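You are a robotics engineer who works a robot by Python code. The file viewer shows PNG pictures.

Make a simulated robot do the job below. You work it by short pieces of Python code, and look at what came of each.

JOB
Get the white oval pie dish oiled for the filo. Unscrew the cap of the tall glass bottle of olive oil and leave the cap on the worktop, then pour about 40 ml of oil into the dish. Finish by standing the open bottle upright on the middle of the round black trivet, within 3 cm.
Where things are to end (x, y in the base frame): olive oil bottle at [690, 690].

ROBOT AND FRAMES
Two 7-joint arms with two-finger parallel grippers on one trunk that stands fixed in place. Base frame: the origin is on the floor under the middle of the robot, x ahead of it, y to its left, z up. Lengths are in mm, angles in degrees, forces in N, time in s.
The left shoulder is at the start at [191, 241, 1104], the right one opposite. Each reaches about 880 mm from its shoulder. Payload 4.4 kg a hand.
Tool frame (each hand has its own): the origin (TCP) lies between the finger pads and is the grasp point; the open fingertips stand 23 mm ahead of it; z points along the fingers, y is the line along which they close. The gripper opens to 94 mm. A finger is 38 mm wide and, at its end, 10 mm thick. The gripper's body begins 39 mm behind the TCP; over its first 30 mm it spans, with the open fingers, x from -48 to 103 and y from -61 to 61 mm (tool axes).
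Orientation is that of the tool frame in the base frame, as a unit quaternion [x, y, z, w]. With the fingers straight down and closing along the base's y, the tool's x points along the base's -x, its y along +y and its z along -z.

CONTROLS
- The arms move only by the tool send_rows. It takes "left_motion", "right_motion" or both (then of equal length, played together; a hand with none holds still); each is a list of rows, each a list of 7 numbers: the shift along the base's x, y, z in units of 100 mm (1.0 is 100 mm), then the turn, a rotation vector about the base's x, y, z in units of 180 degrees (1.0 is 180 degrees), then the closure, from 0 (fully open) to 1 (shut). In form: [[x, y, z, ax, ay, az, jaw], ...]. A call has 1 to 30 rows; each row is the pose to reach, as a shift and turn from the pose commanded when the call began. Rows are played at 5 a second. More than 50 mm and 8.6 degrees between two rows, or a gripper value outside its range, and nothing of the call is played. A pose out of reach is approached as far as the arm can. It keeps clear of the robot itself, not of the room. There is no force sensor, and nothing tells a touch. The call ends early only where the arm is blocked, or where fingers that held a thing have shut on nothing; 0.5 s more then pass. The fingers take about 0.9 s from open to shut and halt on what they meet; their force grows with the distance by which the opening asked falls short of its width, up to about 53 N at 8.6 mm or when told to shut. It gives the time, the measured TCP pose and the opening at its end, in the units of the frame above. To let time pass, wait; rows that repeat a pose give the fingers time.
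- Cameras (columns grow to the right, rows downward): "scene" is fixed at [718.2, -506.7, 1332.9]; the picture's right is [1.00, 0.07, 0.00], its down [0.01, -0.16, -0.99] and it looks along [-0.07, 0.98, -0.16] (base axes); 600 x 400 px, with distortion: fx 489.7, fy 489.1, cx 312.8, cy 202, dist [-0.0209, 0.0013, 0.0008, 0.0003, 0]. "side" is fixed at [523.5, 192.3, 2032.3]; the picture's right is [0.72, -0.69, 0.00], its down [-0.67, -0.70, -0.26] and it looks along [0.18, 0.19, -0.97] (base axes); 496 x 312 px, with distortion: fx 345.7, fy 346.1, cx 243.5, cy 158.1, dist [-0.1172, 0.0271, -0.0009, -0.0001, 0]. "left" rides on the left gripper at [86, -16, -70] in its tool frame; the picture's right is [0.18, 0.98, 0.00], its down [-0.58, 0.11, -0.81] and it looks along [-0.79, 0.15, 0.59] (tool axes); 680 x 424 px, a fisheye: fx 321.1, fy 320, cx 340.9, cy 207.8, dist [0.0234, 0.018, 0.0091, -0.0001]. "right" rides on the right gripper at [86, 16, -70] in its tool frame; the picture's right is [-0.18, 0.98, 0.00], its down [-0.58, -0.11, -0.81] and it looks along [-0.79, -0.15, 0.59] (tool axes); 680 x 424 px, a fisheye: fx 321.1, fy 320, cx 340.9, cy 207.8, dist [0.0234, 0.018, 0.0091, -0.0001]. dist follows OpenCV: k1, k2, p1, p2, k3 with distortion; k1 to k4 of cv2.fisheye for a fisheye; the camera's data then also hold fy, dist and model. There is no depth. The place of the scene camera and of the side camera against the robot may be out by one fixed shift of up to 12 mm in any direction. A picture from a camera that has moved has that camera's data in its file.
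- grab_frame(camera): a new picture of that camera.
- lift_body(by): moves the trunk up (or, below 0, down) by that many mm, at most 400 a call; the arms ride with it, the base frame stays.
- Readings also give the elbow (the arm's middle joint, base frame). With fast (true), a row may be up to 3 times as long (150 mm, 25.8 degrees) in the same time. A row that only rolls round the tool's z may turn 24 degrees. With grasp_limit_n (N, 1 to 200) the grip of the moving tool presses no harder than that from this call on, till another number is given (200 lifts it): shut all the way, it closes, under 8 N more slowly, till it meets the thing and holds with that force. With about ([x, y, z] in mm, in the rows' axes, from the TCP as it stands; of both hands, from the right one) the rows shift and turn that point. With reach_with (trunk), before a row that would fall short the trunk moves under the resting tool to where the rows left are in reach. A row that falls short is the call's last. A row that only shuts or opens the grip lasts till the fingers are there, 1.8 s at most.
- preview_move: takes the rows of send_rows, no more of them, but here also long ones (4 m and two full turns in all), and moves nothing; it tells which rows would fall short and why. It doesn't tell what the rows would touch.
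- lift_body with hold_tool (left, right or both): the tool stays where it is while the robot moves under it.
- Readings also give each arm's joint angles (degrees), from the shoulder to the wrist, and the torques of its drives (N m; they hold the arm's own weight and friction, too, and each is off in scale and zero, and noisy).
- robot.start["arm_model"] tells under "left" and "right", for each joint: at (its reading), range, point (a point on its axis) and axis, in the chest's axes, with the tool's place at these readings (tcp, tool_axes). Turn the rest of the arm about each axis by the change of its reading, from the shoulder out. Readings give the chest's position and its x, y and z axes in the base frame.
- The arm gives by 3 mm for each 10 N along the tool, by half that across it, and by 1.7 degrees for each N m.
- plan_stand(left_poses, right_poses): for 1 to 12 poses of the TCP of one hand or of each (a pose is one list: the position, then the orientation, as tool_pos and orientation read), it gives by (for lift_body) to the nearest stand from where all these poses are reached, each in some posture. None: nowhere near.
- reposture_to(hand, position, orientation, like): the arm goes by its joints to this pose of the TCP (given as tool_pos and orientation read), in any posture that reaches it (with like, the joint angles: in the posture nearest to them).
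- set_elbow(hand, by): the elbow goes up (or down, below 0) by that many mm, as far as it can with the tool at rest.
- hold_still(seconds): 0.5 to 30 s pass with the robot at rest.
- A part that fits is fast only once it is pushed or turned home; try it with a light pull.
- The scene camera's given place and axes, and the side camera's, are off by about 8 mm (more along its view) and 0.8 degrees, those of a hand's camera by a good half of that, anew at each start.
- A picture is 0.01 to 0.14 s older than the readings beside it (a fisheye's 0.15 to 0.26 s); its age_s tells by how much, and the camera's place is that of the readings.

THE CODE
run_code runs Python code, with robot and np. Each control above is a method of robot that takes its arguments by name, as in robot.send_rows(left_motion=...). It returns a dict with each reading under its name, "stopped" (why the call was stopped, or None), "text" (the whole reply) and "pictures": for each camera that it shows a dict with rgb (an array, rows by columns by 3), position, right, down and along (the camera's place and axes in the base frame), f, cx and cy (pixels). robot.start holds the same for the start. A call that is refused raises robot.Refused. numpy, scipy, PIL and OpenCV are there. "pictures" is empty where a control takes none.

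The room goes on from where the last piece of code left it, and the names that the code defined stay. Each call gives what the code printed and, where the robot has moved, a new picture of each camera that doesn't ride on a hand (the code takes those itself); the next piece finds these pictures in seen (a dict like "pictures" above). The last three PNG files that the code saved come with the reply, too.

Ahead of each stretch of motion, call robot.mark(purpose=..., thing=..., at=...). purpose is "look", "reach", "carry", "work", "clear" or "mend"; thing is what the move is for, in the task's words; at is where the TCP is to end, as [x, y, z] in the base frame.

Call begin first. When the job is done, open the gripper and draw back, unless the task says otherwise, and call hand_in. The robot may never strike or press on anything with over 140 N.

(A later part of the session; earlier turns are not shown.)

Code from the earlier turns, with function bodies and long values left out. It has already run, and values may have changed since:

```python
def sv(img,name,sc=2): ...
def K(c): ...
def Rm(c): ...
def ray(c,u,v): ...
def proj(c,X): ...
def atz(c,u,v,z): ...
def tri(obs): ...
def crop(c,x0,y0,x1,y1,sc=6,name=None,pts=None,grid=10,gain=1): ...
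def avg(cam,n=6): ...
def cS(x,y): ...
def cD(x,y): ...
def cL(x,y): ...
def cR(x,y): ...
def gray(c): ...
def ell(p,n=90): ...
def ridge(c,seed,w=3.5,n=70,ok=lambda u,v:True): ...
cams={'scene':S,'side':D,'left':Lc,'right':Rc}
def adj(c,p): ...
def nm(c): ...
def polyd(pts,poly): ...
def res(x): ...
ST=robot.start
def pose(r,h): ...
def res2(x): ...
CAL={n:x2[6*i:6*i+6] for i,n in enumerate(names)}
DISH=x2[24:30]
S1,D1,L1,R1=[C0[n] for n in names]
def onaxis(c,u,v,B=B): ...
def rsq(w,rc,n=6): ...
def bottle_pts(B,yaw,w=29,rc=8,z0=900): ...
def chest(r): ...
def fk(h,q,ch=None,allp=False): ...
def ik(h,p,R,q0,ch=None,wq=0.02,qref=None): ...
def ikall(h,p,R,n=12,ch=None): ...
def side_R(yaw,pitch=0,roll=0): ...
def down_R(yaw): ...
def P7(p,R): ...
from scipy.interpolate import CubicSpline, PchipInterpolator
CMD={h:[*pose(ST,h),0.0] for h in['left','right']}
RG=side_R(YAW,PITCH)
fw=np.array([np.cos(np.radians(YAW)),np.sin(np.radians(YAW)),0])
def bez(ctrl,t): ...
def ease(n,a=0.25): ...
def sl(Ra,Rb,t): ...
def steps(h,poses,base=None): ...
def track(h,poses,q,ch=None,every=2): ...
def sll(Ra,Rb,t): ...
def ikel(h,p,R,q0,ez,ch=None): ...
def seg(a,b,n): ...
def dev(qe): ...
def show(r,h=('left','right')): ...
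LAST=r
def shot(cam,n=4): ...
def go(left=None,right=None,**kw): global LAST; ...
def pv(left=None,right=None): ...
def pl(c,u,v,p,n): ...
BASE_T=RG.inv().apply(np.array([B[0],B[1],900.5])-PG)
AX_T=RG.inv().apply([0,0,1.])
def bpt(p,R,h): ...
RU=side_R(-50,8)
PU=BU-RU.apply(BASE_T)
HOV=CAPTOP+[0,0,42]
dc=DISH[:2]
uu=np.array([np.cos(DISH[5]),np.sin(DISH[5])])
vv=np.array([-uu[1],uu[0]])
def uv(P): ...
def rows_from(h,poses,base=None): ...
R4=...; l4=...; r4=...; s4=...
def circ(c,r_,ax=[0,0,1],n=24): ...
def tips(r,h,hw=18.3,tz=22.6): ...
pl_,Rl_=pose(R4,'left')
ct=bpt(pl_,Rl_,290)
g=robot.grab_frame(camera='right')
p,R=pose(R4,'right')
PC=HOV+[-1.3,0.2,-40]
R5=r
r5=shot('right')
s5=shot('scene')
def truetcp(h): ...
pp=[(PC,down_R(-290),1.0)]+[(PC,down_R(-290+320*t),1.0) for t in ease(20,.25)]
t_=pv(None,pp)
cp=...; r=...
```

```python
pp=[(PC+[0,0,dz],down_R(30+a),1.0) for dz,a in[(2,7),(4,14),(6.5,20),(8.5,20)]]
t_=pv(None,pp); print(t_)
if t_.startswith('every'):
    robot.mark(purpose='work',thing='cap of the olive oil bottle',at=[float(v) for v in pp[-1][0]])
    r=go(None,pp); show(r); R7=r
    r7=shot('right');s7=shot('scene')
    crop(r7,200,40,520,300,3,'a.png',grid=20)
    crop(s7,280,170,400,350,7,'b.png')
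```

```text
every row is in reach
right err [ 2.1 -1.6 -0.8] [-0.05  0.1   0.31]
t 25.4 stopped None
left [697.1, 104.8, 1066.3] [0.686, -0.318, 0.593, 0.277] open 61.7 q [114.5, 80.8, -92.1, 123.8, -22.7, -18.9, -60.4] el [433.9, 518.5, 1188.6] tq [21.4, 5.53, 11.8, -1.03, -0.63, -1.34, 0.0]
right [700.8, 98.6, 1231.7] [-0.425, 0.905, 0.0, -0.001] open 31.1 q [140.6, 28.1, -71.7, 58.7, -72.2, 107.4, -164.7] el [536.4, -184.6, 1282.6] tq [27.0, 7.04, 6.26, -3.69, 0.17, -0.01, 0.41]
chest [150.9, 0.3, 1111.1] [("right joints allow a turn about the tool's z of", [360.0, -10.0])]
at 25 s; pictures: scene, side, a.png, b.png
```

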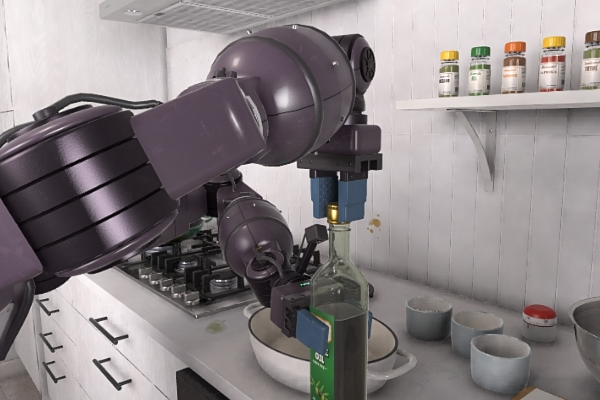

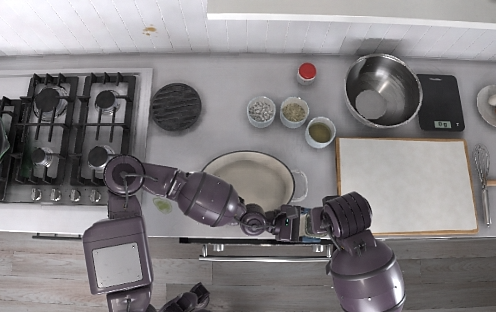

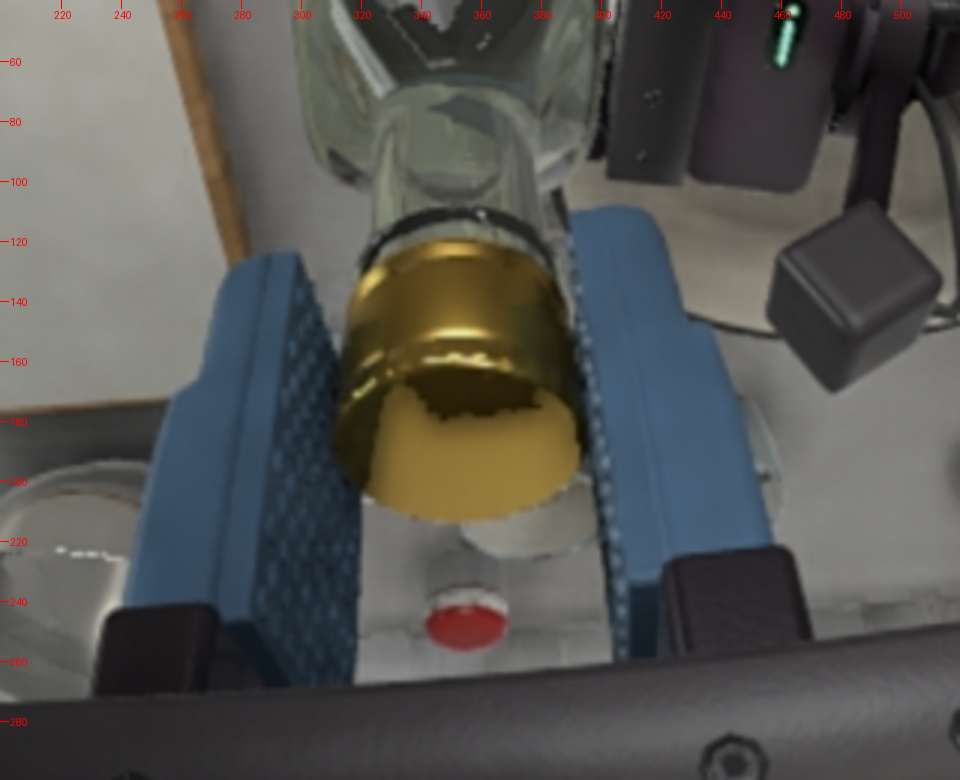

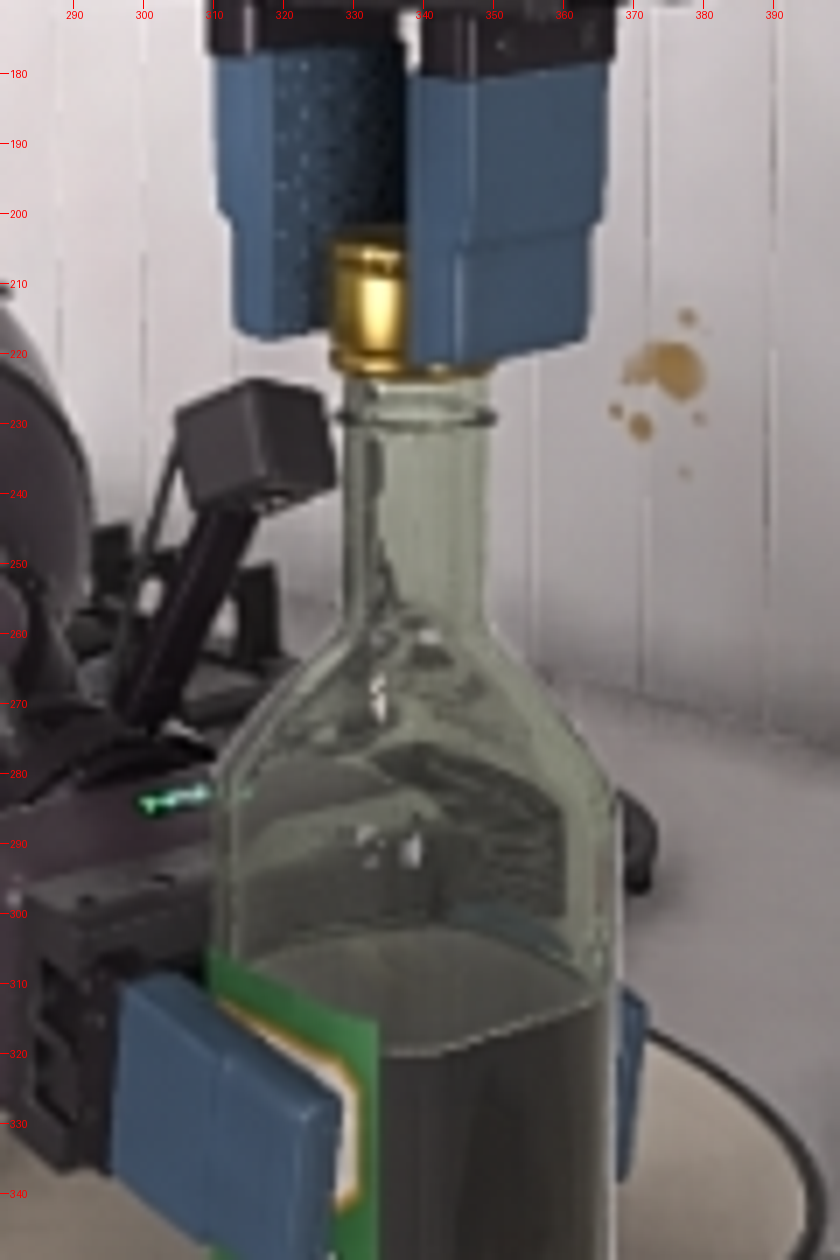

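```python
def cavity(w=26,rc=8,hb=6,hs=195,hn=230,rn=10.5,hl=288,d=1.0):
    hh=np.arange(hb+d/2,hl,d); ys=np.arange(-34+.125,34,.25)
    t=np.clip((hh-hs)/(hn-hs),0,1); t=0.5*t+0.5*(3*t*t-2*t**3); W=w+(rn-w)*t; RC=np.minimum(W,rc+(rn-rc)*t+4*t*(1-t)*6)
    Y=np.abs(ys)[None]; W=W[:,None];RC=RC[:,None]
    wid=2*np.where(Y<=W-RC,W,np.where(Y<W,W-RC+np.sqrt(np.maximum(0,RC**2-(Y-W+RC)**2)),0))
    return hh,ys,wid*d*.25/1000,rn,hl
def vol(cv,th,zs):
    hh,ys,dv,_,_=cv; c,s_=np.cos(np.radians(th)),np.sin(np.radians(th)); Z=hh[:,None]*c-ys[None]*s_
    return (dv*np.clip((zs-Z)/(abs(c)+.25*s_)+.5,0,1)).sum()
def cap_(cv,th): return vol(cv,th,cv[4]*np.cos(np.radians(th))-cv[3]*np.sin(np.radians(th)))
from scipy.optimize import brentq
CV={'sq':cavity(),'sq25':cavity(25,8),'cyl29':cavity(29,29),'cyl26':cavity(26,26)}
for k,cv in CV.items():
    V0=vol(cv,0,161); print(k,round(V0),round(vol(cv,0,300)),'area',round(vol(cv,0,101)-vol(cv,0,100),2),[round(brentq(lambda t:cap_(cv,t)-(V0-dV),30,100),2) for dV in(0,10,20,30,40,50,60)])
print('edge',[uv(atz(D1,u,v,900)).round(0) for u,v in[(160,236.2),(250,237.3),(330,237.7)]])
print('handle',[uv(atz(D1,u,v,963)).round(0) for u,v in[(298,201.3),(304,199),(307,190),(185,187),(188,199),(190,172)]])
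print('board',uv(atz(D1,338,225,905)),'ram1',uv([875.6,465,960]),'trivet',uv([688,690,914]))
```

```text
sq 411 566 area 2.65 [82.61, 82.9, 83.19, 83.48, 83.77, 84.05, 84.34]
sq25 379 524 area 2.45 [82.77, 83.08, 83.38, 83.68, 83.98, 84.28, 84.58]
cyl29 410 566 area 2.64 [82.8, 83.11, 83.41, 83.7, 83.99, 84.27, 84.55]
cyl26 329 461 area 2.12 [83.2, 83.55, 83.88, 84.21, 84.52, 84.83, 85.14]
edge [array([-273., -154.,  900.]), array([  14., -157.,  900.]), array([ 269., -161.,  900.])]
handle [array([161., -51., 963.]), array([179., -44., 963.]), array([190., -16., 963.]), array([-187.,   -6.,  963.]), array([-176.,  -43.,  963.]), array([-173.,   42.,  963.])]
board [ 296.32 -121.38  905.  ] ram1 [ 53.18 252.56 960.  ] trivet [-238.07  284.02  914.  ]
at 25 s; pictures: none, as the robot has not moved
```

```python
LIP_T=BASE_T+AX_T*288+np.array([0,12,0])
def pour_pose(psi,th,lip): 
    R=side_R(psi,8,th); return np.array(lip,float)-R.apply(LIP_T),R
# point model of bottle + left gripper in the tool frame
FW_T=RG.inv().apply(fw); Y_T=np.array([0,1.,0])
BM=np.array([BASE_T+AX_T*h+a*FW_T+b*Y_T for h in np.linspace(0,197,12) for a,b in rsq(31,10,3)[::2]]+[BASE_T+AX_T*h+a*FW_T+b*Y_T for h in(230,260,288) for a,b in rsq(14,14,3)])
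GM=np.array([[x,y,z] for x in(-30,30) for y in(-62,0,62) for z in(-39,-95)]+[[-48,y,-60] for y in(-20,20)]+[[x,y,-162] for x,y in rsq(50,50,3)]+[[120,-16,-80]])
def lowest(p,R): return (p+R.apply(BM))[:,2].min().round(0),(p+R.apply(GM))[:,2].min().round(0)
qn=np.array(LAST['left_joint angles'])
for psi in(-5,-15,-30):
    lip=np.array([dc[0],dc[1],1045.]); PP,RP=pour_pose(psi,84,lip); print('psi',psi,PP,lowest(PP,RP))
    up=(np.array([PP[0]+10,PP[1]-70,1125]),side_R(psi-12,8,0))
    way=[(PU,RU),(PU+[0,10,58],RU),up,(PP+[0,-10,55],side_R(psi,8,50)),(PP,RP),(PP+[0,0,55],side_R(psi,8,50)),(PP+[0,100,60],side_R(psi+10,8,0)),([684,689,1050],side_R(20,8))]
    pp=[]
    for a,b in zip(way,way[1:]): pp+=seg(a,b,8)
    track('left',[pp[0]]+pp,qn,every=4)
    print(pv([(p,R,1.) for p,R in way[1:]],[(PC+[-60,-100,60],down_R(20),1.)]*7))
track('right',seg(CMD['right'],([750,75,1300],down_R(35)),5)+seg(([750,75,1300],down_R(35)),([754,85,928],down_R(20)),10),np.array(LAST['right_joint angles']),every=2)
```

```text
psi -5 [ 670.3   474.09 1040.89] (np.float64(996.0), np.float64(977.0))
0 [ 697.  105. 1074.] [115.  81. -92. 124. -22. -18. -61.] 0.0 el [ 434.  520. 1193.] wr [ 594.  228. 1096.]
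4 [ 697.  109. 1096.] [119.  83. -94. 124. -19. -17. -61.] 0.0 el [ 426.  522. 1208.] wr [ 594.  232. 1118.]
8 [ 697.  114. 1124.] [125.  84. -97. 124. -14. -15. -63.] 0.0 el [ 416.  524. 1228.] wr [ 594.  237. 1147.]
12 [ 689.  259. 1125.] [ 127.  103. -103.  128.  -10.  -16.  -68.] 0.0 el [ 309.  580. 1224.] wr [ 555.  347. 1147.]
16 [ 680.  404. 1125.] [ 125.  117. -104.  124.   -4.  -14.  -75.] 0.0 el [ 220.  600. 1212.] wr [ 527.  451. 1148.]
20 [ 675.  434. 1110.] [118. 118. -99. 126.  -3. -23. -99.] 0.0 el [ 211.  599. 1215.] wr [ 517.  455. 1135.]
24 [ 670.  464. 1096.] [ 114.  118. -100.  126.  -13.  -33. -114.] 0.0 el [ 209.  599. 1216.] wr [ 509.  461. 1110.]
28 [ 670.  469. 1068.] [ 111.  116. -103.  126.  -24.  -38. -122.] 0.0 el [ 221.  599. 1214.] wr [ 509.  462. 1077.]
32 [ 670.  474. 1041.] [ 108.  114. -105.  124.  -33.  -44. -131.] 0.0 el [ 235.  599. 1211.] wr [ 509.  466. 1043.]
36 [ 670.  474. 1068.] [ 111.  117. -103.  125.  -25.  -38. -121.] 0.0 el [ 218.  599. 1214.] wr [ 509.  467. 1077.]
40 [ 670.  474. 1096.] [ 114.  119. -100.  125.  -14.  -32. -113.] 0.0 el [ 204.  599. 1216.] wr [ 509.  471. 1110.]
44 [ 670.  524. 1098.] [ 119.  122. -105.  120.  -14.  -25.  -89.] 0.0 el [ 187.  600. 1210.] wr [ 510.  515. 1116.]
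48 [ 670.  574. 1101.] [ 125.  124. -110.  113.   -9.  -18.  -70.] 0.0 el [ 175.  602. 1202.] wr [ 511.  560. 1123.]
52 [ 677.  632. 1075.] [ 128.  122. -118.  106.  -16.  -21.  -61.] 0.0 el [ 188.  603. 1197.] wr [ 521.  597. 1098.]
56 [ 684.  689. 1050.] [ 130.  118. -125.   97.  -23.  -24.  -51.] 0.0 el [ 211.  603. 1198.] wr [ 533.  634. 1073.]
every row is in reach
psi -15 [ 696.87  470.29 1040.89] (np.float64(996.0), np.float64(977.0))
0 [ 697.  105. 1074.] [115.  81. -92. 124. -22. -18. -61.] 0.0 el [ 434.  520. 1193.] wr [ 594.  228. 1096.]
4 [ 697.  109. 1096.] [119.  83. -94. 124. -19. -17. -61.] 0.0 el [ 426.  522. 1208.] wr [ 594.  232. 1118.]
8 [ 697.  114. 1124.] [125.  84. -97. 124. -14. -15. -63.] 0.0 el [ 416.  524. 1228.] wr [ 594.  237. 1147.]
12 [ 702.  257. 1125.] [118. 101. -93. 124. -20.  -9. -58.] 0.0 el [ 319.  579. 1216.] wr [ 576.  357. 1147.]
16 [ 707.  400. 1125.] [108. 113. -87. 116. -84.  -5.   6.] 0.5 el [ 247.  595. 1218.] wr [ 564.  473. 1147.]
20 [ 702.  430. 1110.] [ 86. 115. -69. 118. -34. -11. -67.] 0.1 el [ 235.  594. 1228.] wr [ 549.  479. 1135.]
24 [ 697.  460. 1096.] [ 80. 116. -68. 119. -33. -23. -92.] 0.0 el [ 231.  593. 1232.] wr [ 537.  485. 1110.]
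28 [ 697.  465. 1068.] [  77.  114.  -70.  119.  -41.  -29. -103.] 0.0 el [ 241.  594. 1224.] wr [ 537.  487. 1077.]
32 [ 697.  470. 1041.] [  75.  112.  -72.  117.  -48.  -34. -115.] 0.0 el [ 252.  596. 1212.] wr [ 536.  490. 1043.]
36 [ 697.  470. 1068.] [  77.  114.  -70.  118.  -42.  -28. -101.] 0.0 el [ 240.  594. 1225.] wr [ 537.  492. 1077.]
40 [ 697.  470. 1096.] [ 80. 116. -69. 118. -37. -22. -88.] 0.0 el [ 228.  592. 1234.] wr [ 537.  495. 1110.]
44 [ 697.  520. 1098.] [ 86. 118. -77. 112. -47. -17. -52.] 0.0 el [ 216.  593. 1235.] wr [ 537.  539. 1116.]
48 [ 697.  570. 1101.] [ 96. 119. -86. 106. -64. -12. -10.] 0.1 el [ 207.  595. 1230.] wr [ 537.  584. 1123.]
52 [ 690.  630. 1075.] [ 87. 118. -84. 103. -40. -19. -29.] 0.0 el [ 212.  594. 1233.] wr [ 531.  609. 1098.]
56 [ 684.  689. 1050.] [ 83. 116. -84.  98. -27. -27. -38.] 0.0 el [ 225.  595. 1226.] wr [ 533.  634. 1073.]
every row is in reach
psi -30 [ 734.49  456.12 1040.89] (np.float64(996.0), np.float64(977.0))
0 [ 697.  105. 1074.] [115.  81. -92. 124. -22. -18. -61.] 0.0 el [ 434.  520. 1193.] wr [ 594.  228. 1096.]
4 [ 697.  109. 1096.] [119.  83. -94. 124. -19. -17. -61.] 0.0 el [ 426.  522. 1208.] wr [ 594.  232. 1118.]
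8 [ 697.  114. 1124.] [125.  84. -97. 124. -14. -15. -63.] 0.0 el [ 416.  524. 1228.] wr [ 594.  237. 1147.]
12 [ 721.  250. 1125.] [ 94.  97. -66. 117. -19.   3. -62.] 0.1 el [ 338.  579. 1183.] wr [ 609.  365. 1147.]
16 [ 744.  386. 1125.] [ 66. 102. -40. 102.   2.  20. -84.] 0.0 el [ 295.  596. 1175.] wr [ 625.  493. 1148.]
20 [ 739.  416. 1110.] [  47.  104.  -23.  104.    7.   11. -113.] 0.1 el [ 274.  600. 1177.] wr [ 605.  502. 1135.]
24 [ 734.  446. 1096.] [  24.   98.    1.  105.   -3.    2. -133.] 0.0 el [ 255.  610. 1137.] wr [ 587.  511. 1110.]
28 [ 734.  451. 1068.] [  24.   91.    1.  105.  -14.    1. -144.] 0.0 el [ 253.  612. 1096.] wr [ 585.  513. 1077.]
32 [ 734.  456. 1041.] [  24.   84.    2.  104.  -26.    1. -156.] 0.0 el [ 250.  609. 1050.] wr [ 584.  517. 1043.]
36 [ 734.  456. 1068.] [  24.   91.    2.  104.  -15.    2. -144.] 0.0 el [ 252.  612. 1095.] wr [ 585.  518. 1077.]
40 [ 734.  456. 1096.] [  22.   98.    3.  104.   -3.    4. -132.] 0.0 el [ 253.  611. 1136.] wr [ 587.  521. 1110.]
44 [ 734.  506. 1098.] [  12.  100.   10.   98.    9.    9. -118.] 0.0 el [ 243.  611. 1151.] wr [ 585.  565. 1116.]
48 [ 734.  556. 1101.] [  1. 104.  17.  90.  19.  16. -99.] 0.0 el [ 241.  606. 1177.] wr [ 584.  611. 1123.]
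52 [ 709.  623. 1075.] [ -8.  96.  28.  94.  15.  -4. -99.] 0.0 el [ 204.  617. 1139.] wr [ 549.  623. 1098.]
56 [ 684.  689. 1050.] [ -4.  89.  27.  94.  10. -23. -98.] 0.0 el [ 187.  620. 1098.] wr [ 533.  634. 1073.]
every row is in reach
0 [ 709.   95. 1246.] [ 142.   27.  -72.   55.  -72.  108. -164.] 0.0 el [ 533. -180. 1290.] wr [ 709.   95. 1408.]
2 [ 729.   85. 1273.] [ 144.   25.  -73.   44.  -73.  111. -165.] 0.0 el [ 524. -161. 1301.] wr [ 730.   85. 1435.]
4 [ 750.   75. 1300.] [ 148.   19.  -75.   28.  -75.  114. -170.] 0.0 el [ 508. -122. 1311.] wr [ 750.   75. 1462.]
6 [ 751.   77. 1226.] [ 140.   26.  -75.   47.  -74.  107. -157.] 0.0 el [ 538. -174. 1278.] wr [ 751.   77. 1388.]
8 [ 752.   79. 1151.] [ 134.   29.  -76.   57.  -75.  100. -149.] 0.0 el [ 554. -198. 1243.] wr [ 752.   79. 1313.]
10 [ 752.   81. 1077.] [ 129.   29.  -79.   63.  -78.   94. -144.] 0.0 el [ 565. -209. 1207.] wr [ 752.   81. 1239.]
12 [ 753.   83. 1002.] [ 123.   28.  -81.   66.  -81.   88. -139.] 0.0 el [ 572. -213. 1169.] wr [ 753.   83. 1164.]
14 [754.  85. 928.] [ 118.   26.  -84.   65.  -84.   83. -136.] 0.0 el [ 574. -209. 1130.] wr [ 754.   85. 1090.]
at 25 s; pictures: scene, side
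```

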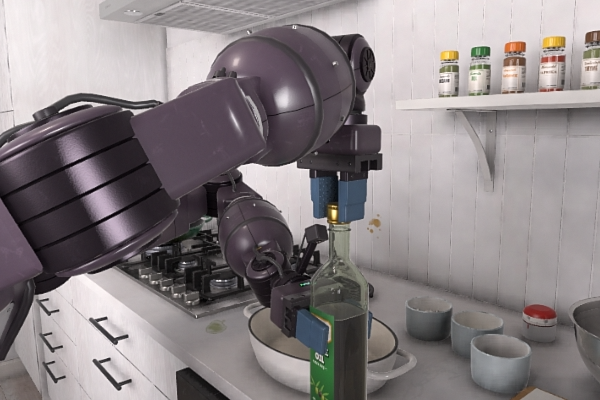

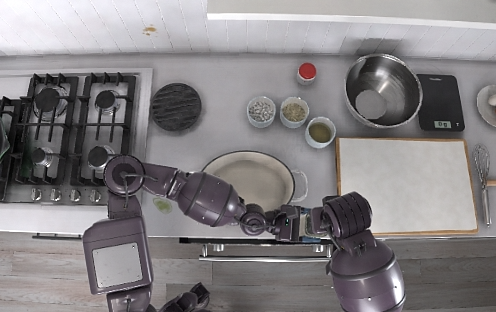

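```python
def spl(keys,n):
    t=np.array([k[0] for k in keys],float); V=np.array([k[1] for k in keys],float)
    t=np.r_[t[0]-1,t,max(n,t[-1])+1]; V=np.vstack([V[0],V,V[-1]])
    return PchipInterpolator(t,V)(np.arange(1,n+1))
PSI=-12.; LIP=np.array([dc[0],dc[1],1055.]); PP,RP=pour_pose(PSI,84,LIP)
CAPP=np.array([754,85,927.5])
kr=[(0,[*CMD['right'][0],50]),(3,[PC[0],PC[1],1266,46]),(6,[710,65,1294,38]),(9,[725,25,1290,30]),(14,[742,25,1215,22]),(20,[752,65,1065,20]),(25,[754,85,960,20]),(30,[*CAPP,20])]
UP=np.array([PP[0]+8,PP[1]-70,1130.])
kl=[(0,[*PU,-50]),(3,[*(PU+[0,0,3]),-50]),(6,[*(PU+[0,0,26]),-50]),(9,[*(PU+[0,15,56]),-48]),(15,[697,250,1130,-36]),(23,[*UP,-20])]
ppr=[(v[:3],down_R(v[3]),1.) for v in spl(kr,30)]; ppl=[(v[:3],side_R(v[3],8),1.) for v in spl(kl,30)]
print(steps('left',ppl),steps('right',ppr))
from scipy.spatial.distance import cdist
RMOD=np.vstack([GM,[[x,y,z] for x in(-19,19) for y in(-33,0,33) for z in(27,0,-20)],[[0,0,28]]])
print([int(cdist(a[0]+a[1].apply(np.vstack([BM,GM])),b[0]+b[1].apply(RMOD)).min()) for a,b in zip(ppl,ppr)])
RIM=np.vstack([ell(DISH,120)]+[[np.r_[dc+sg*u_*uu+v_*vv,966]] for sg in(1,-1) for u_,v_ in[(150,-51),(165,-51),(180,-44),(190,-20),(191,0),(190,20),(180,44),(165,51),(150,51)]])
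print([int(cdist(a[0]+a[1].apply(np.vstack([BM,GM])),RIM).min()) for a in ppl]); print([int(cdist(b[0]+b[1].apply(RMOD),RIM).min()) for b in ppr[-6:]])
t_=pv(ppl,ppr); print(t_)
if t_.startswith('every'):
    robot.mark(purpose='carry',thing='cap of the olive oil bottle',at=[float(v) for v in CAPP])
    r=go(ppl,ppr); show(r); R8=r
    r8=shot('right');l8=shot('left',8)
    sv(r8['rgb'],'a.png',2); sv(l8['rgb'],'b.png',2)
```

```text
(np.float64(26.4), np.float64(2.7)) (np.float64(28.7), np.float64(2.9))
[10, 6, 16, 23, 25, 22, 10, 28, 46, 52, 57, 74, 99, 118, 127, 138, 155, 171, 187, 202, 214, 221, 220, 217, 216, 216, 216, 216, 216, 216]
[48, 48, 48, 48, 47, 48, 46, 45, 43, 34, 25, 26, 27, 27, 34, 50, 59, 50, 39, 30, 28, 28, 28, 28, 28, 28, 28, 28, 28, 28]
[34, 25, 17, 12, 10, 10]
every row is in reach
left err [ 0.4 -1.  -1.8] [ 0.09  0.14 -0.09]
right err [0.1 1.8 1.6] [-0.15  0.21  0.04]
t 32.4 stopped None
left [697.4, 400.9, 1128.2] [0.744, -0.132, 0.645, 0.114] open 61.7 q [118.6, 114.2, -96.5, 120.6, -7.5, -10.2, -70.0] el [237.1, 596.0, 1218.9] tq [13.37, 2.74, 11.41, -2.1, -0.27, -1.01, 0.01]
right [754.1, 86.8, 929.1] [-0.174, 0.985, -0.001, -0.002] open 31.1 q [118.9, 26.1, -84.7, 64.7, -83.3, 82.6, -136.4] el [573.4, -207.6, 1132.5] tq [29.45, 6.07, 7.21, -2.44, 0.16, 0.02, 0.41]
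chest [150.7, 0.2, 1111.3] [("left joints allow a turn about the tool's z of", [180.0, -270.0]), ("right joints allow a turn about the tool's z of", [310.0, -30.0])]
at 32 s; pictures: scene, side, a.png, b.png
```

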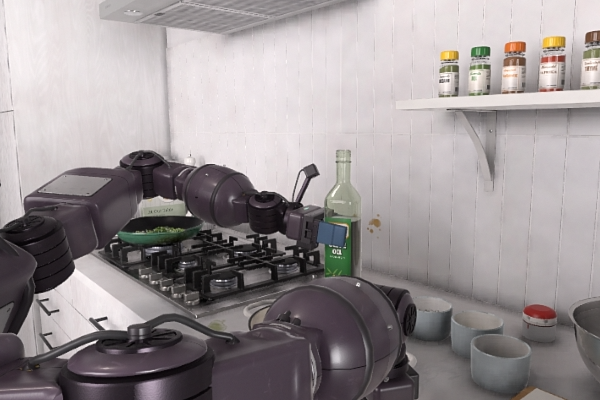

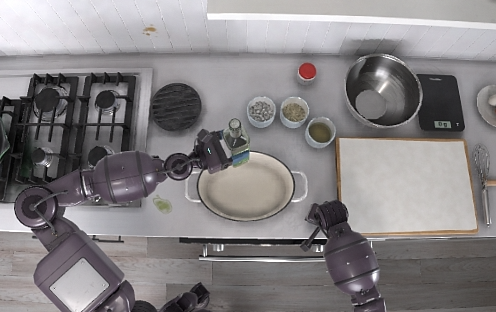

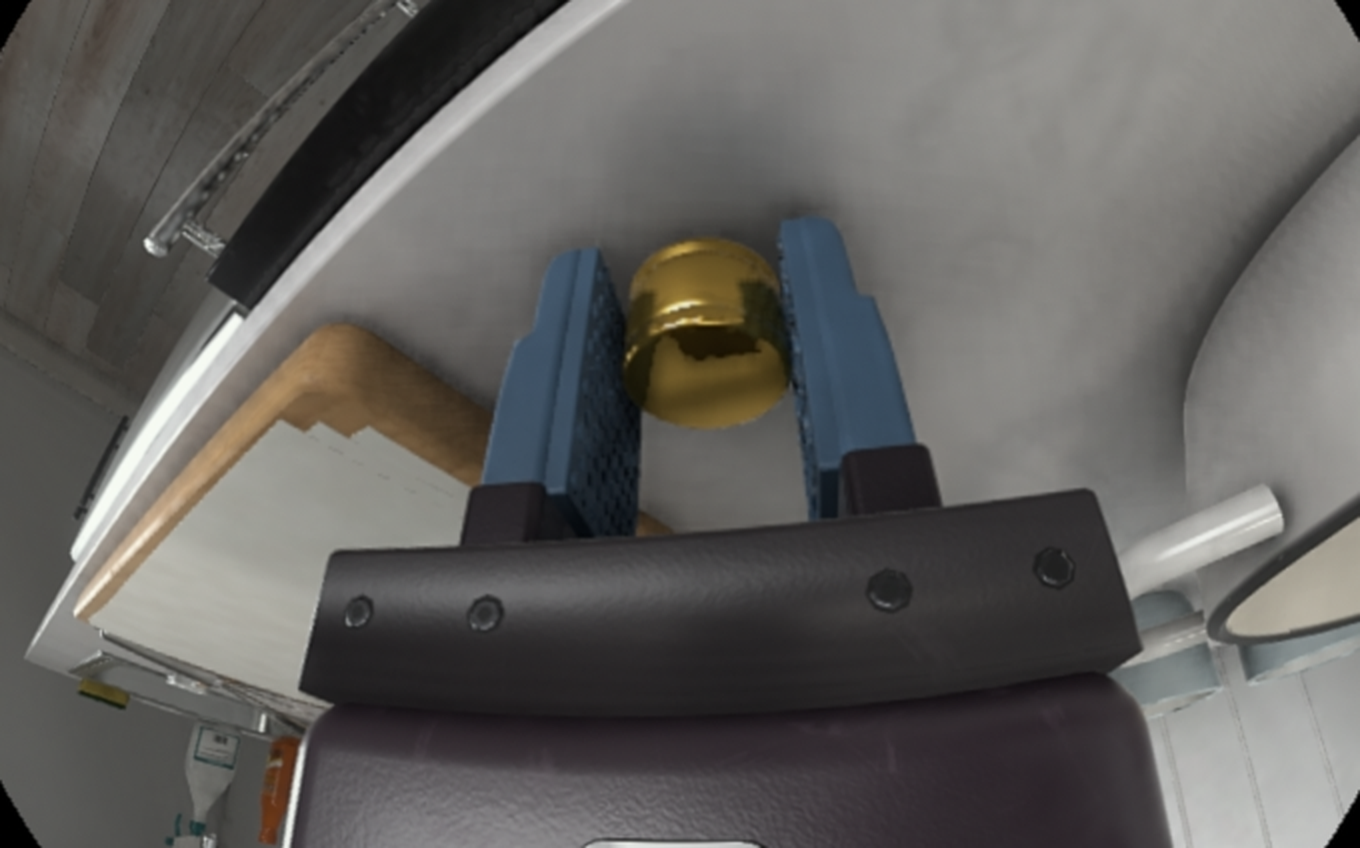

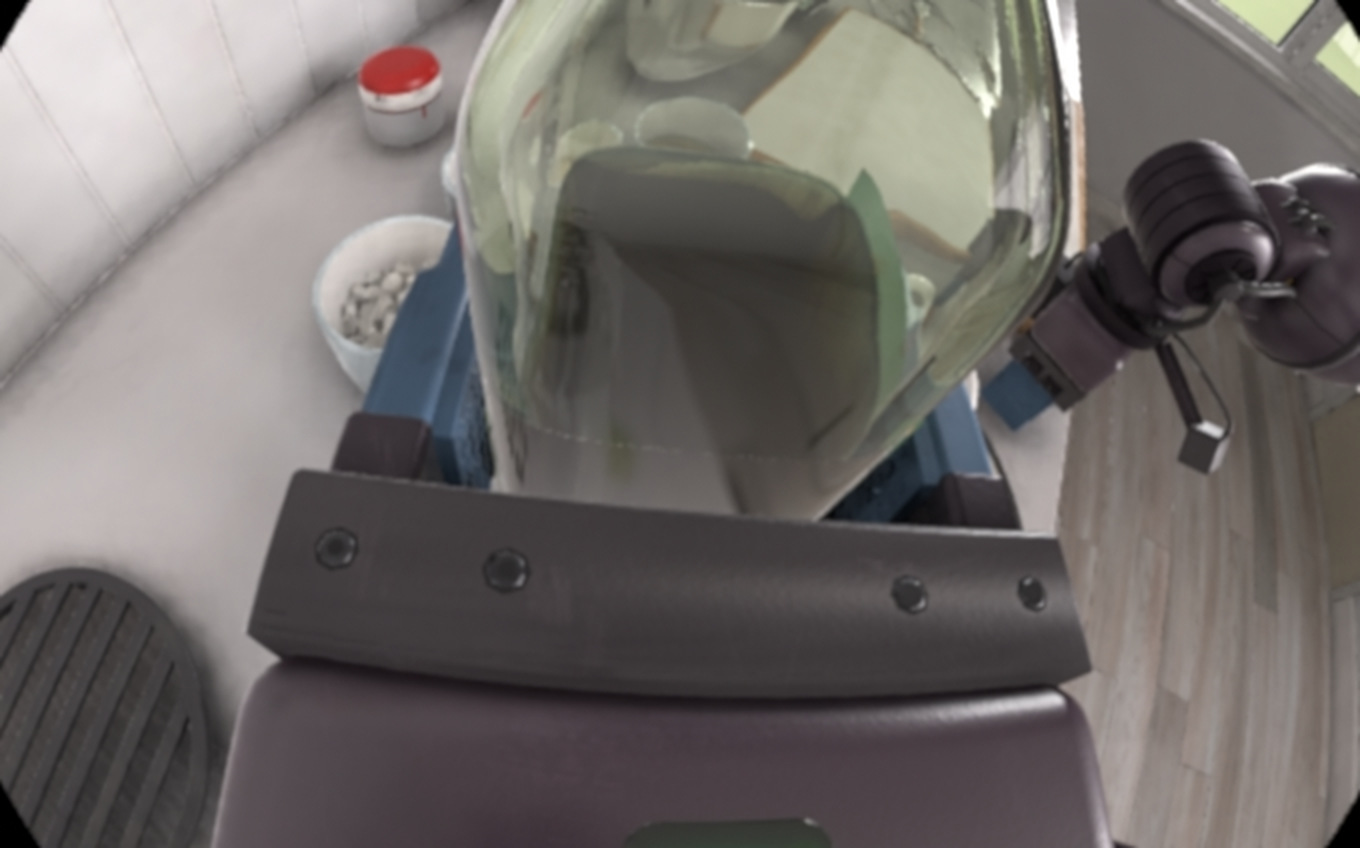

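```python
s8=shot('scene',10)
crop(s8,305,140,385,285,9,'a.png')
def fakecam(h,p,R):
    c=dict(cams[h]); p_,R_=pose(ST,h); M=R.apply(R_.inv().apply(Rm(c))); c['right'],c['down'],c['along']=M; c['position']=np.array(p)+R.apply([86,16 if h=='right' else -16,-70]); return adj(c,CAL[h])
for p,y in[([570,60,1200],45),([540,70,1200],45),([560,80,1180],45),([530,60,1230],45)]:
    c=fakecam('right',p,down_R(y)); print(p,proj(c,[[*dc,905],LIP,bpt(PP,RP,200),bpt(PP,RP,0)]).round(0).tolist(),pv(None,[(CAPP+[0,0,80],down_R(20),0),(p,down_R(y),0)]))
    track('right',seg(CMD['right'],(p,down_R(y)),8),np.array(LAST['right_joint angles']),every=99)
print([uv(atz(r8,u/2,v/2,z)).round(0) for z in(898,902) for u,v in[(400,348),(490,410)]])
```

```text
[570, 60, 1200] [[450.0, 138.0], [475.0, 219.0], [499.0, 245.0], [527.0, 271.0]] every row is in reach
0 [731.  82. 962.] [ 121.   30.  -84.   72.  -82.   84. -135.] 0.0 el [ 574. -226. 1154.] wr [ 731.   82. 1124.]
7 [ 570.   60. 1200.] [ 138.   42.  -69.   96.  -64.  100. -136.] 0.0 el [ 536. -277. 1287.] wr [ 570.   60. 1362.]
[540, 70, 1200] [[432.0, 147.0], [452.0, 227.0], [478.0, 252.0], [512.0, 276.0]] every row is in reach
0 [727.  83. 962.] [ 121.   30.  -84.   73.  -82.   84. -134.] 0.0 el [ 574. -227. 1155.] wr [ 727.   83. 1124.]
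7 [ 540.   70. 1200.] [ 139.   41.  -68.  100.  -63.   99. -131.] 0.0 el [ 534. -270. 1292.] wr [ 540.   70. 1362.]
[560, 80, 1180] [[439.0, 145.0], [463.0, 231.0], [489.0, 257.0], [521.0, 280.0]] every row is in reach
0 [730.  84. 959.] [ 121.   29.  -84.   72.  -82.   84. -135.] 0.0 el [ 574. -224. 1153.] wr [ 730.   84. 1121.]
7 [ 560.   80. 1180.] [ 137.   39.  -70.   97.  -66.   98. -133.] 0.0 el [ 541. -261. 1280.] wr [ 560.   80. 1342.]
[530, 60, 1230] [[428.0, 140.0], [447.0, 214.0], [473.0, 240.0], [507.0, 265.0]] every row is in reach
0 [726.  82. 965.] [ 121.   30.  -83.   74.  -82.   84. -134.] 0.0 el [ 573. -228. 1157.] wr [ 726.   82. 1127.]
7 [ 530.   60. 1230.] [ 141.   42.  -67.   99.  -60.  102. -131.] 0.0 el [ 526. -276. 1307.] wr [ 530.   60. 1392.]
[array([ 300., -131.,  898.]), array([ 301., -100.,  898.]), array([ 295., -133.,  902.]), array([ 296., -104.,  902.])]
at 32 s; pictures: scene, side, a.png
```

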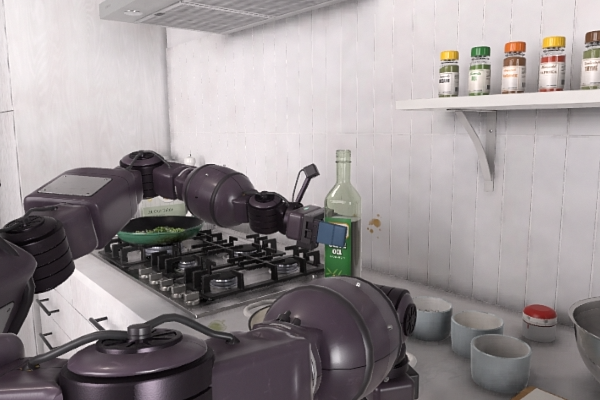

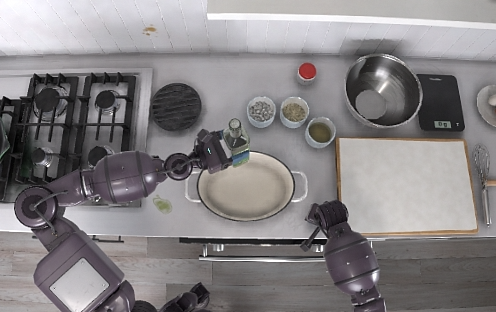

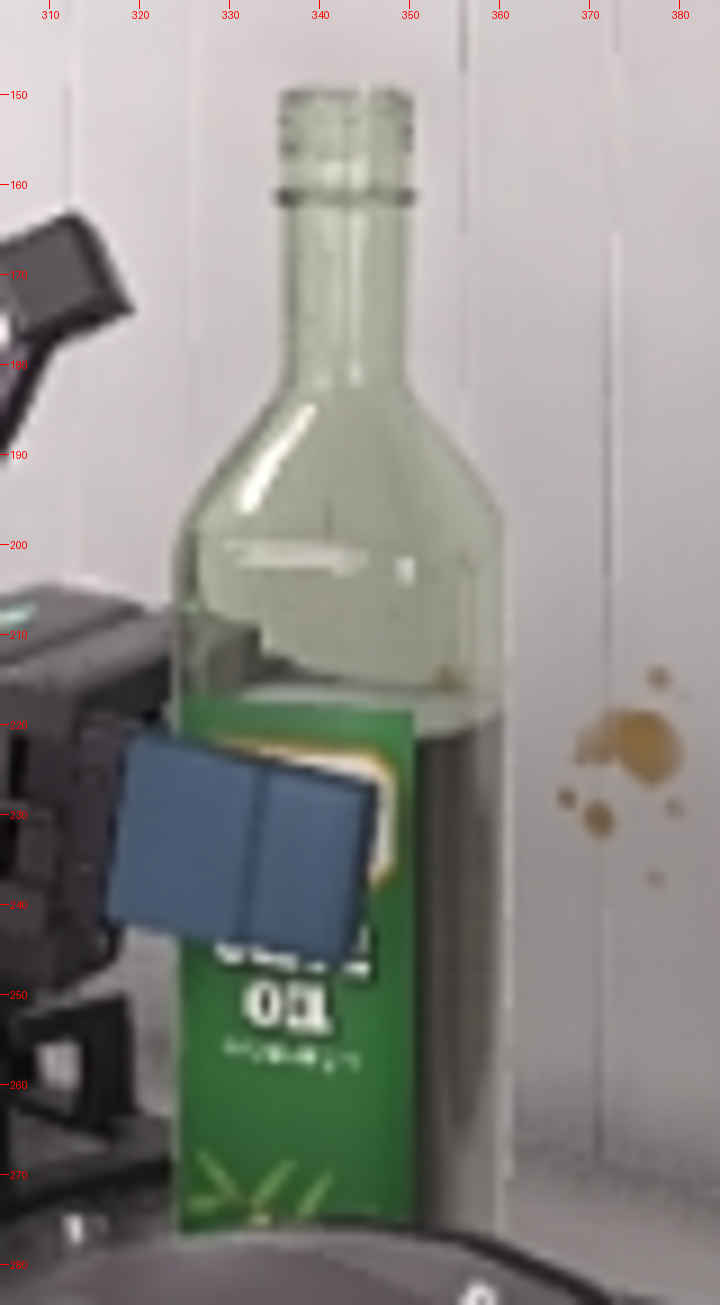

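```python
def ppose(th):
    p,R=pour_pose(PSI,th,LIP); p[2]=1051+max(0,70-th)*0.8; return p,R
REST=np.array([525,95,1230.])
n=18
kr=[(0,[*(CAPP-[0,0,1]),20,.4]),(4,[752,83,985,22,.25]),(11,[630,75,1140,40,0]),(n,[*REST,55,0])]
ppr=[(CAPP-[0,0,1],down_R(20),1.),(CAPP-[0,0,1],down_R(20),.4)]+[(v[:3],down_R(v[3]),float(np.clip(v[4],0,1))) for v in spl(kr,n)]
P58,_=ppose(58)
kl=[(0,[*UP,-20,0]),(2,[*UP,-20,0]),(10,[692,440,1112,-15,28]),(n,[*P58,PSI,58])]
ppl=[(UP,side_R(-20,8),1.)]*2+[(v[:3],side_R(v[3],8,v[4]),1.) for v in spl(kl,n)]
print(P58,steps('left',ppl),steps('right',ppr))
print([int(cdist(a[0]+a[1].apply(np.vstack([BM,GM])),RIM).min()) for a in ppl],[lowest(a[0],a[1])[0] for a in ppl[-3:]])
print([int(cdist(p+R.apply(np.vstack([BM,GM])),RIM).min()) for p,R in map(ppose,(65,70,75,80,86))])
t_=pv(ppl,ppr); print(t_)
if t_.startswith('every'):
    robot.mark(purpose='clear',thing='cap of the olive oil bottle',at=[float(v) for v in REST])
    r=go(ppl,ppr); show(r); R9=r
    r9=shot('right');l9=shot('left',6)
    sv(r9['rgb'],'a.png',2); sv(l9['rgb'],'b.png',2)
```

```text
[ 685.36  454.92 1060.6 ] (np.float64(9.2), np.float64(5.0)) (np.float64(33.2), np.float64(3.2))
[28, 28, 28, 28, 28, 27, 24, 21, 16, 19, 30, 41, 48, 55, 59, 55, 44, 35, 29, 27] [np.float64(964.0), np.float64(963.0), np.float64(963.0)]
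[27, 26, 30, 30, 24]
every row is in reach
left err [ 1.3 -1.1  0.2] [-0.2  -0.1  -0.02]
right err [ 0.7  0.3 -0.1] [ 0.    0.   -0.23]
t 38.0 stopped None
left [686.7, 453.8, 1060.8] [0.623, -0.384, 0.61, -0.303] open 61.7 q [109.8, 114.1, -102.0, 122.3, -32.4, -30.9, -105.2] el [237.1, 595.6, 1212.9] tq [12.61, 4.96, 11.15, -1.36, -1.01, -2.1, -0.33]
right [525.7, 95.3, 1229.9] [-0.46, 0.888, 0.0, 0.0] open 93.8 q [141.6, 36.9, -65.9, 95.3, -61.5, 102.2, -139.2] el [530.0, -242.7, 1302.7] tq [21.88, 6.03, 7.27, -5.2, 0.16, 0.01, 0.4]
chest [150.7, 0.3, 1111.5] [("left joints allow a turn about the tool's z of", [60.0, -290.0]), ("right joints allow a turn about the tool's z of", [330.0, -30.0])]
at 38 s; pictures: scene, side, a.png, b.png
```

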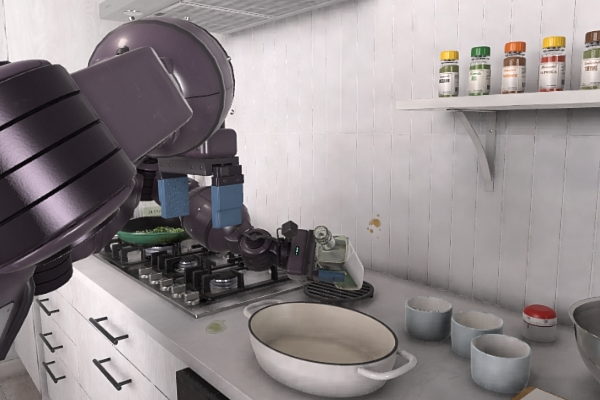

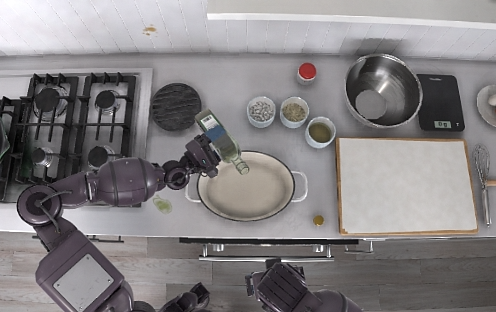

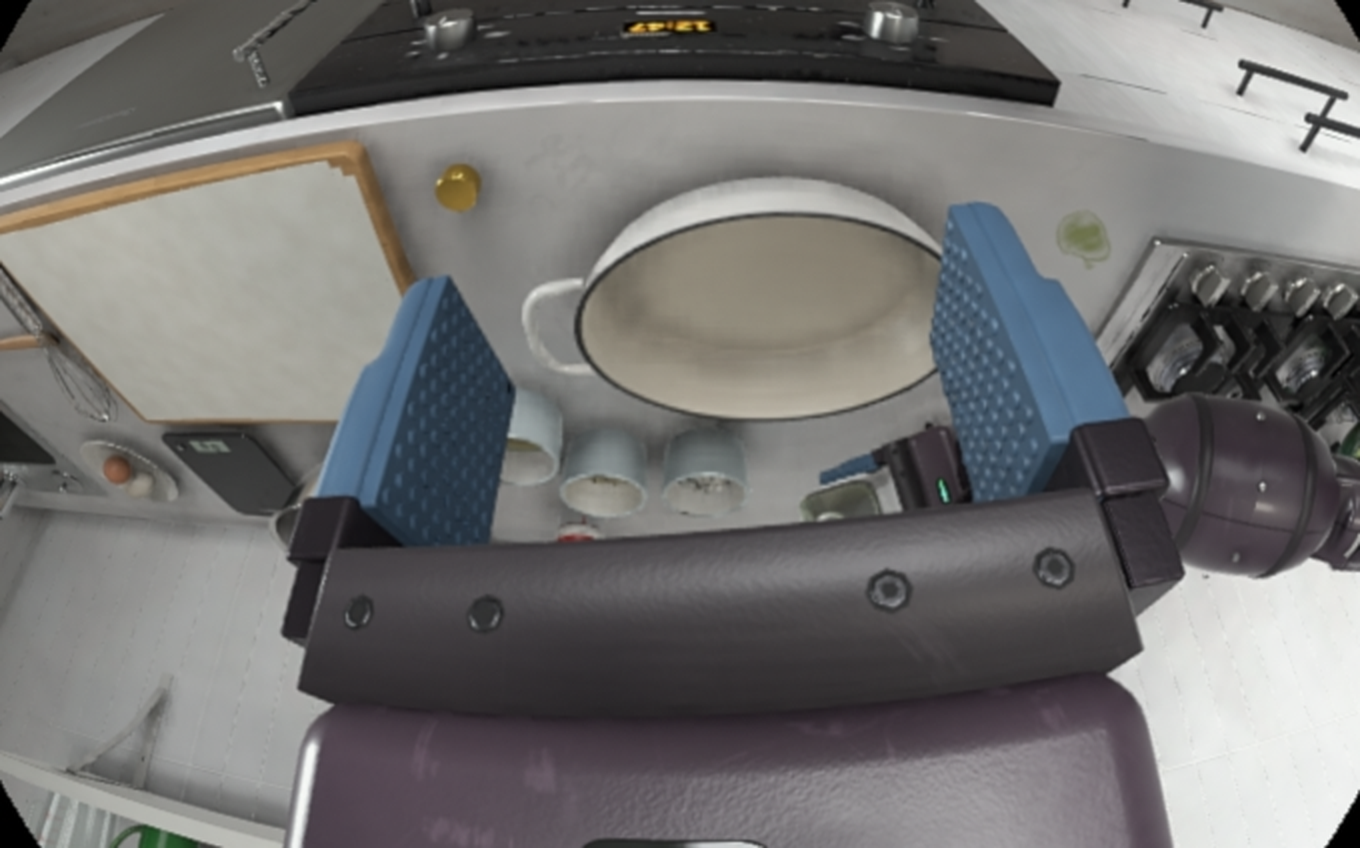

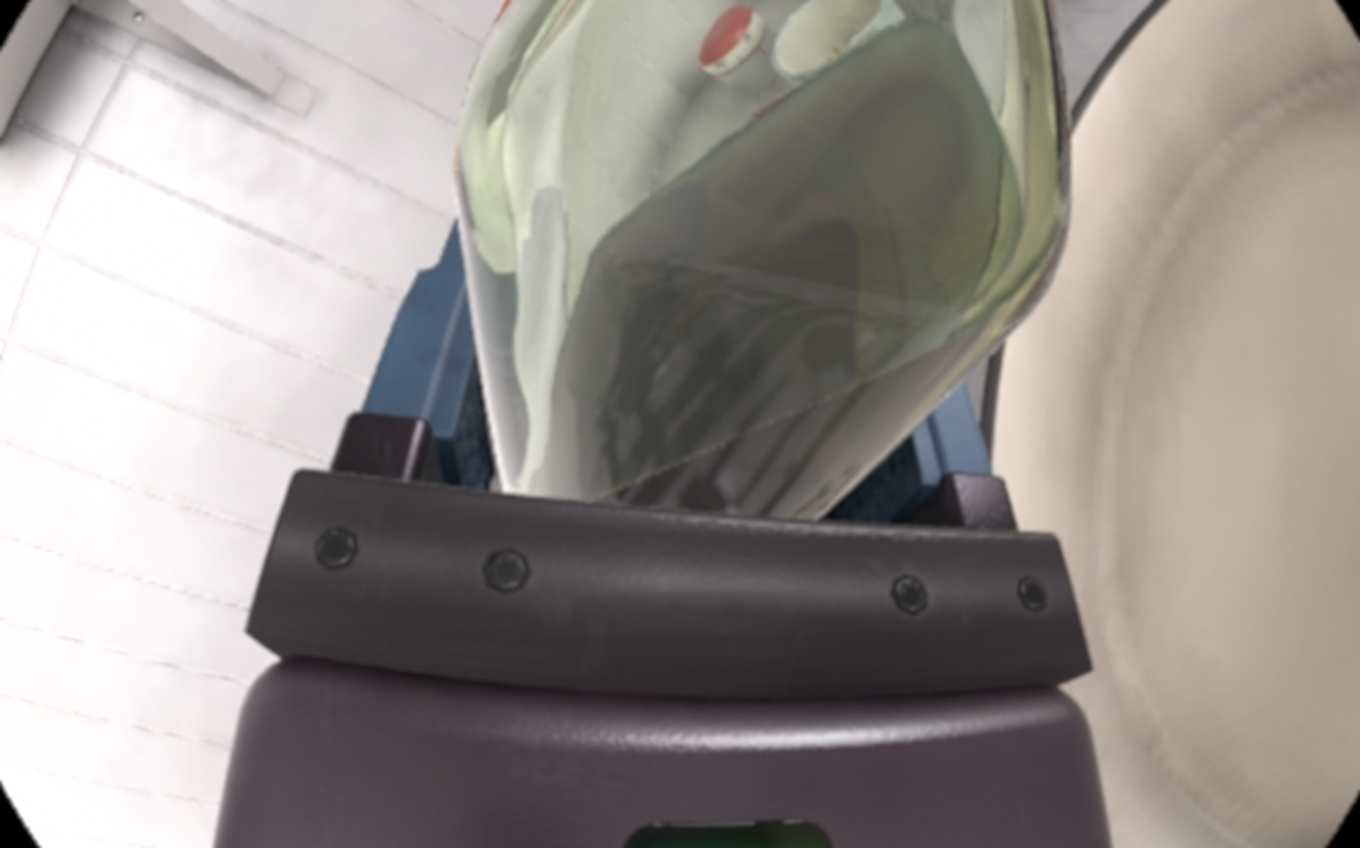

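```python
TH=58.
def tilt(th,n,a=.35):
    global TH
    pp=[(*ppose(TH+(th-TH)*t),1.) for t in (ease(n,a) if n>2 else np.arange(1,n+1)/n)]
    r=go(left=pp); TH=th
    p,R=pose(r,'left'); print('t',r['t'],'tilt',round(np.degrees(np.arccos(R.apply(AX_T)[2])),2),r['stopped']); return r
robot.mark(purpose='work',thing='olive oil into the white oval pie dish',at=[float(v) for v in ppose(84)[0]])
R10=tilt(78,9)
r10=shot('right');l10=shot('left',6);s10=shot('scene');d10=shot('side')
sv(l10['rgb'],'a.png',2); crop(s10,240,220,410,400,6,'b.png'); crop(d10,170,90,320,230,7,'c.png')
```

```text
left err [-0.8 -0.5  1. ] [-0.35  0.08 -0.26]
t 40.3 tilt 77.64 None
at 41 s; pictures: scene, side, a.png, b.png, c.png
```

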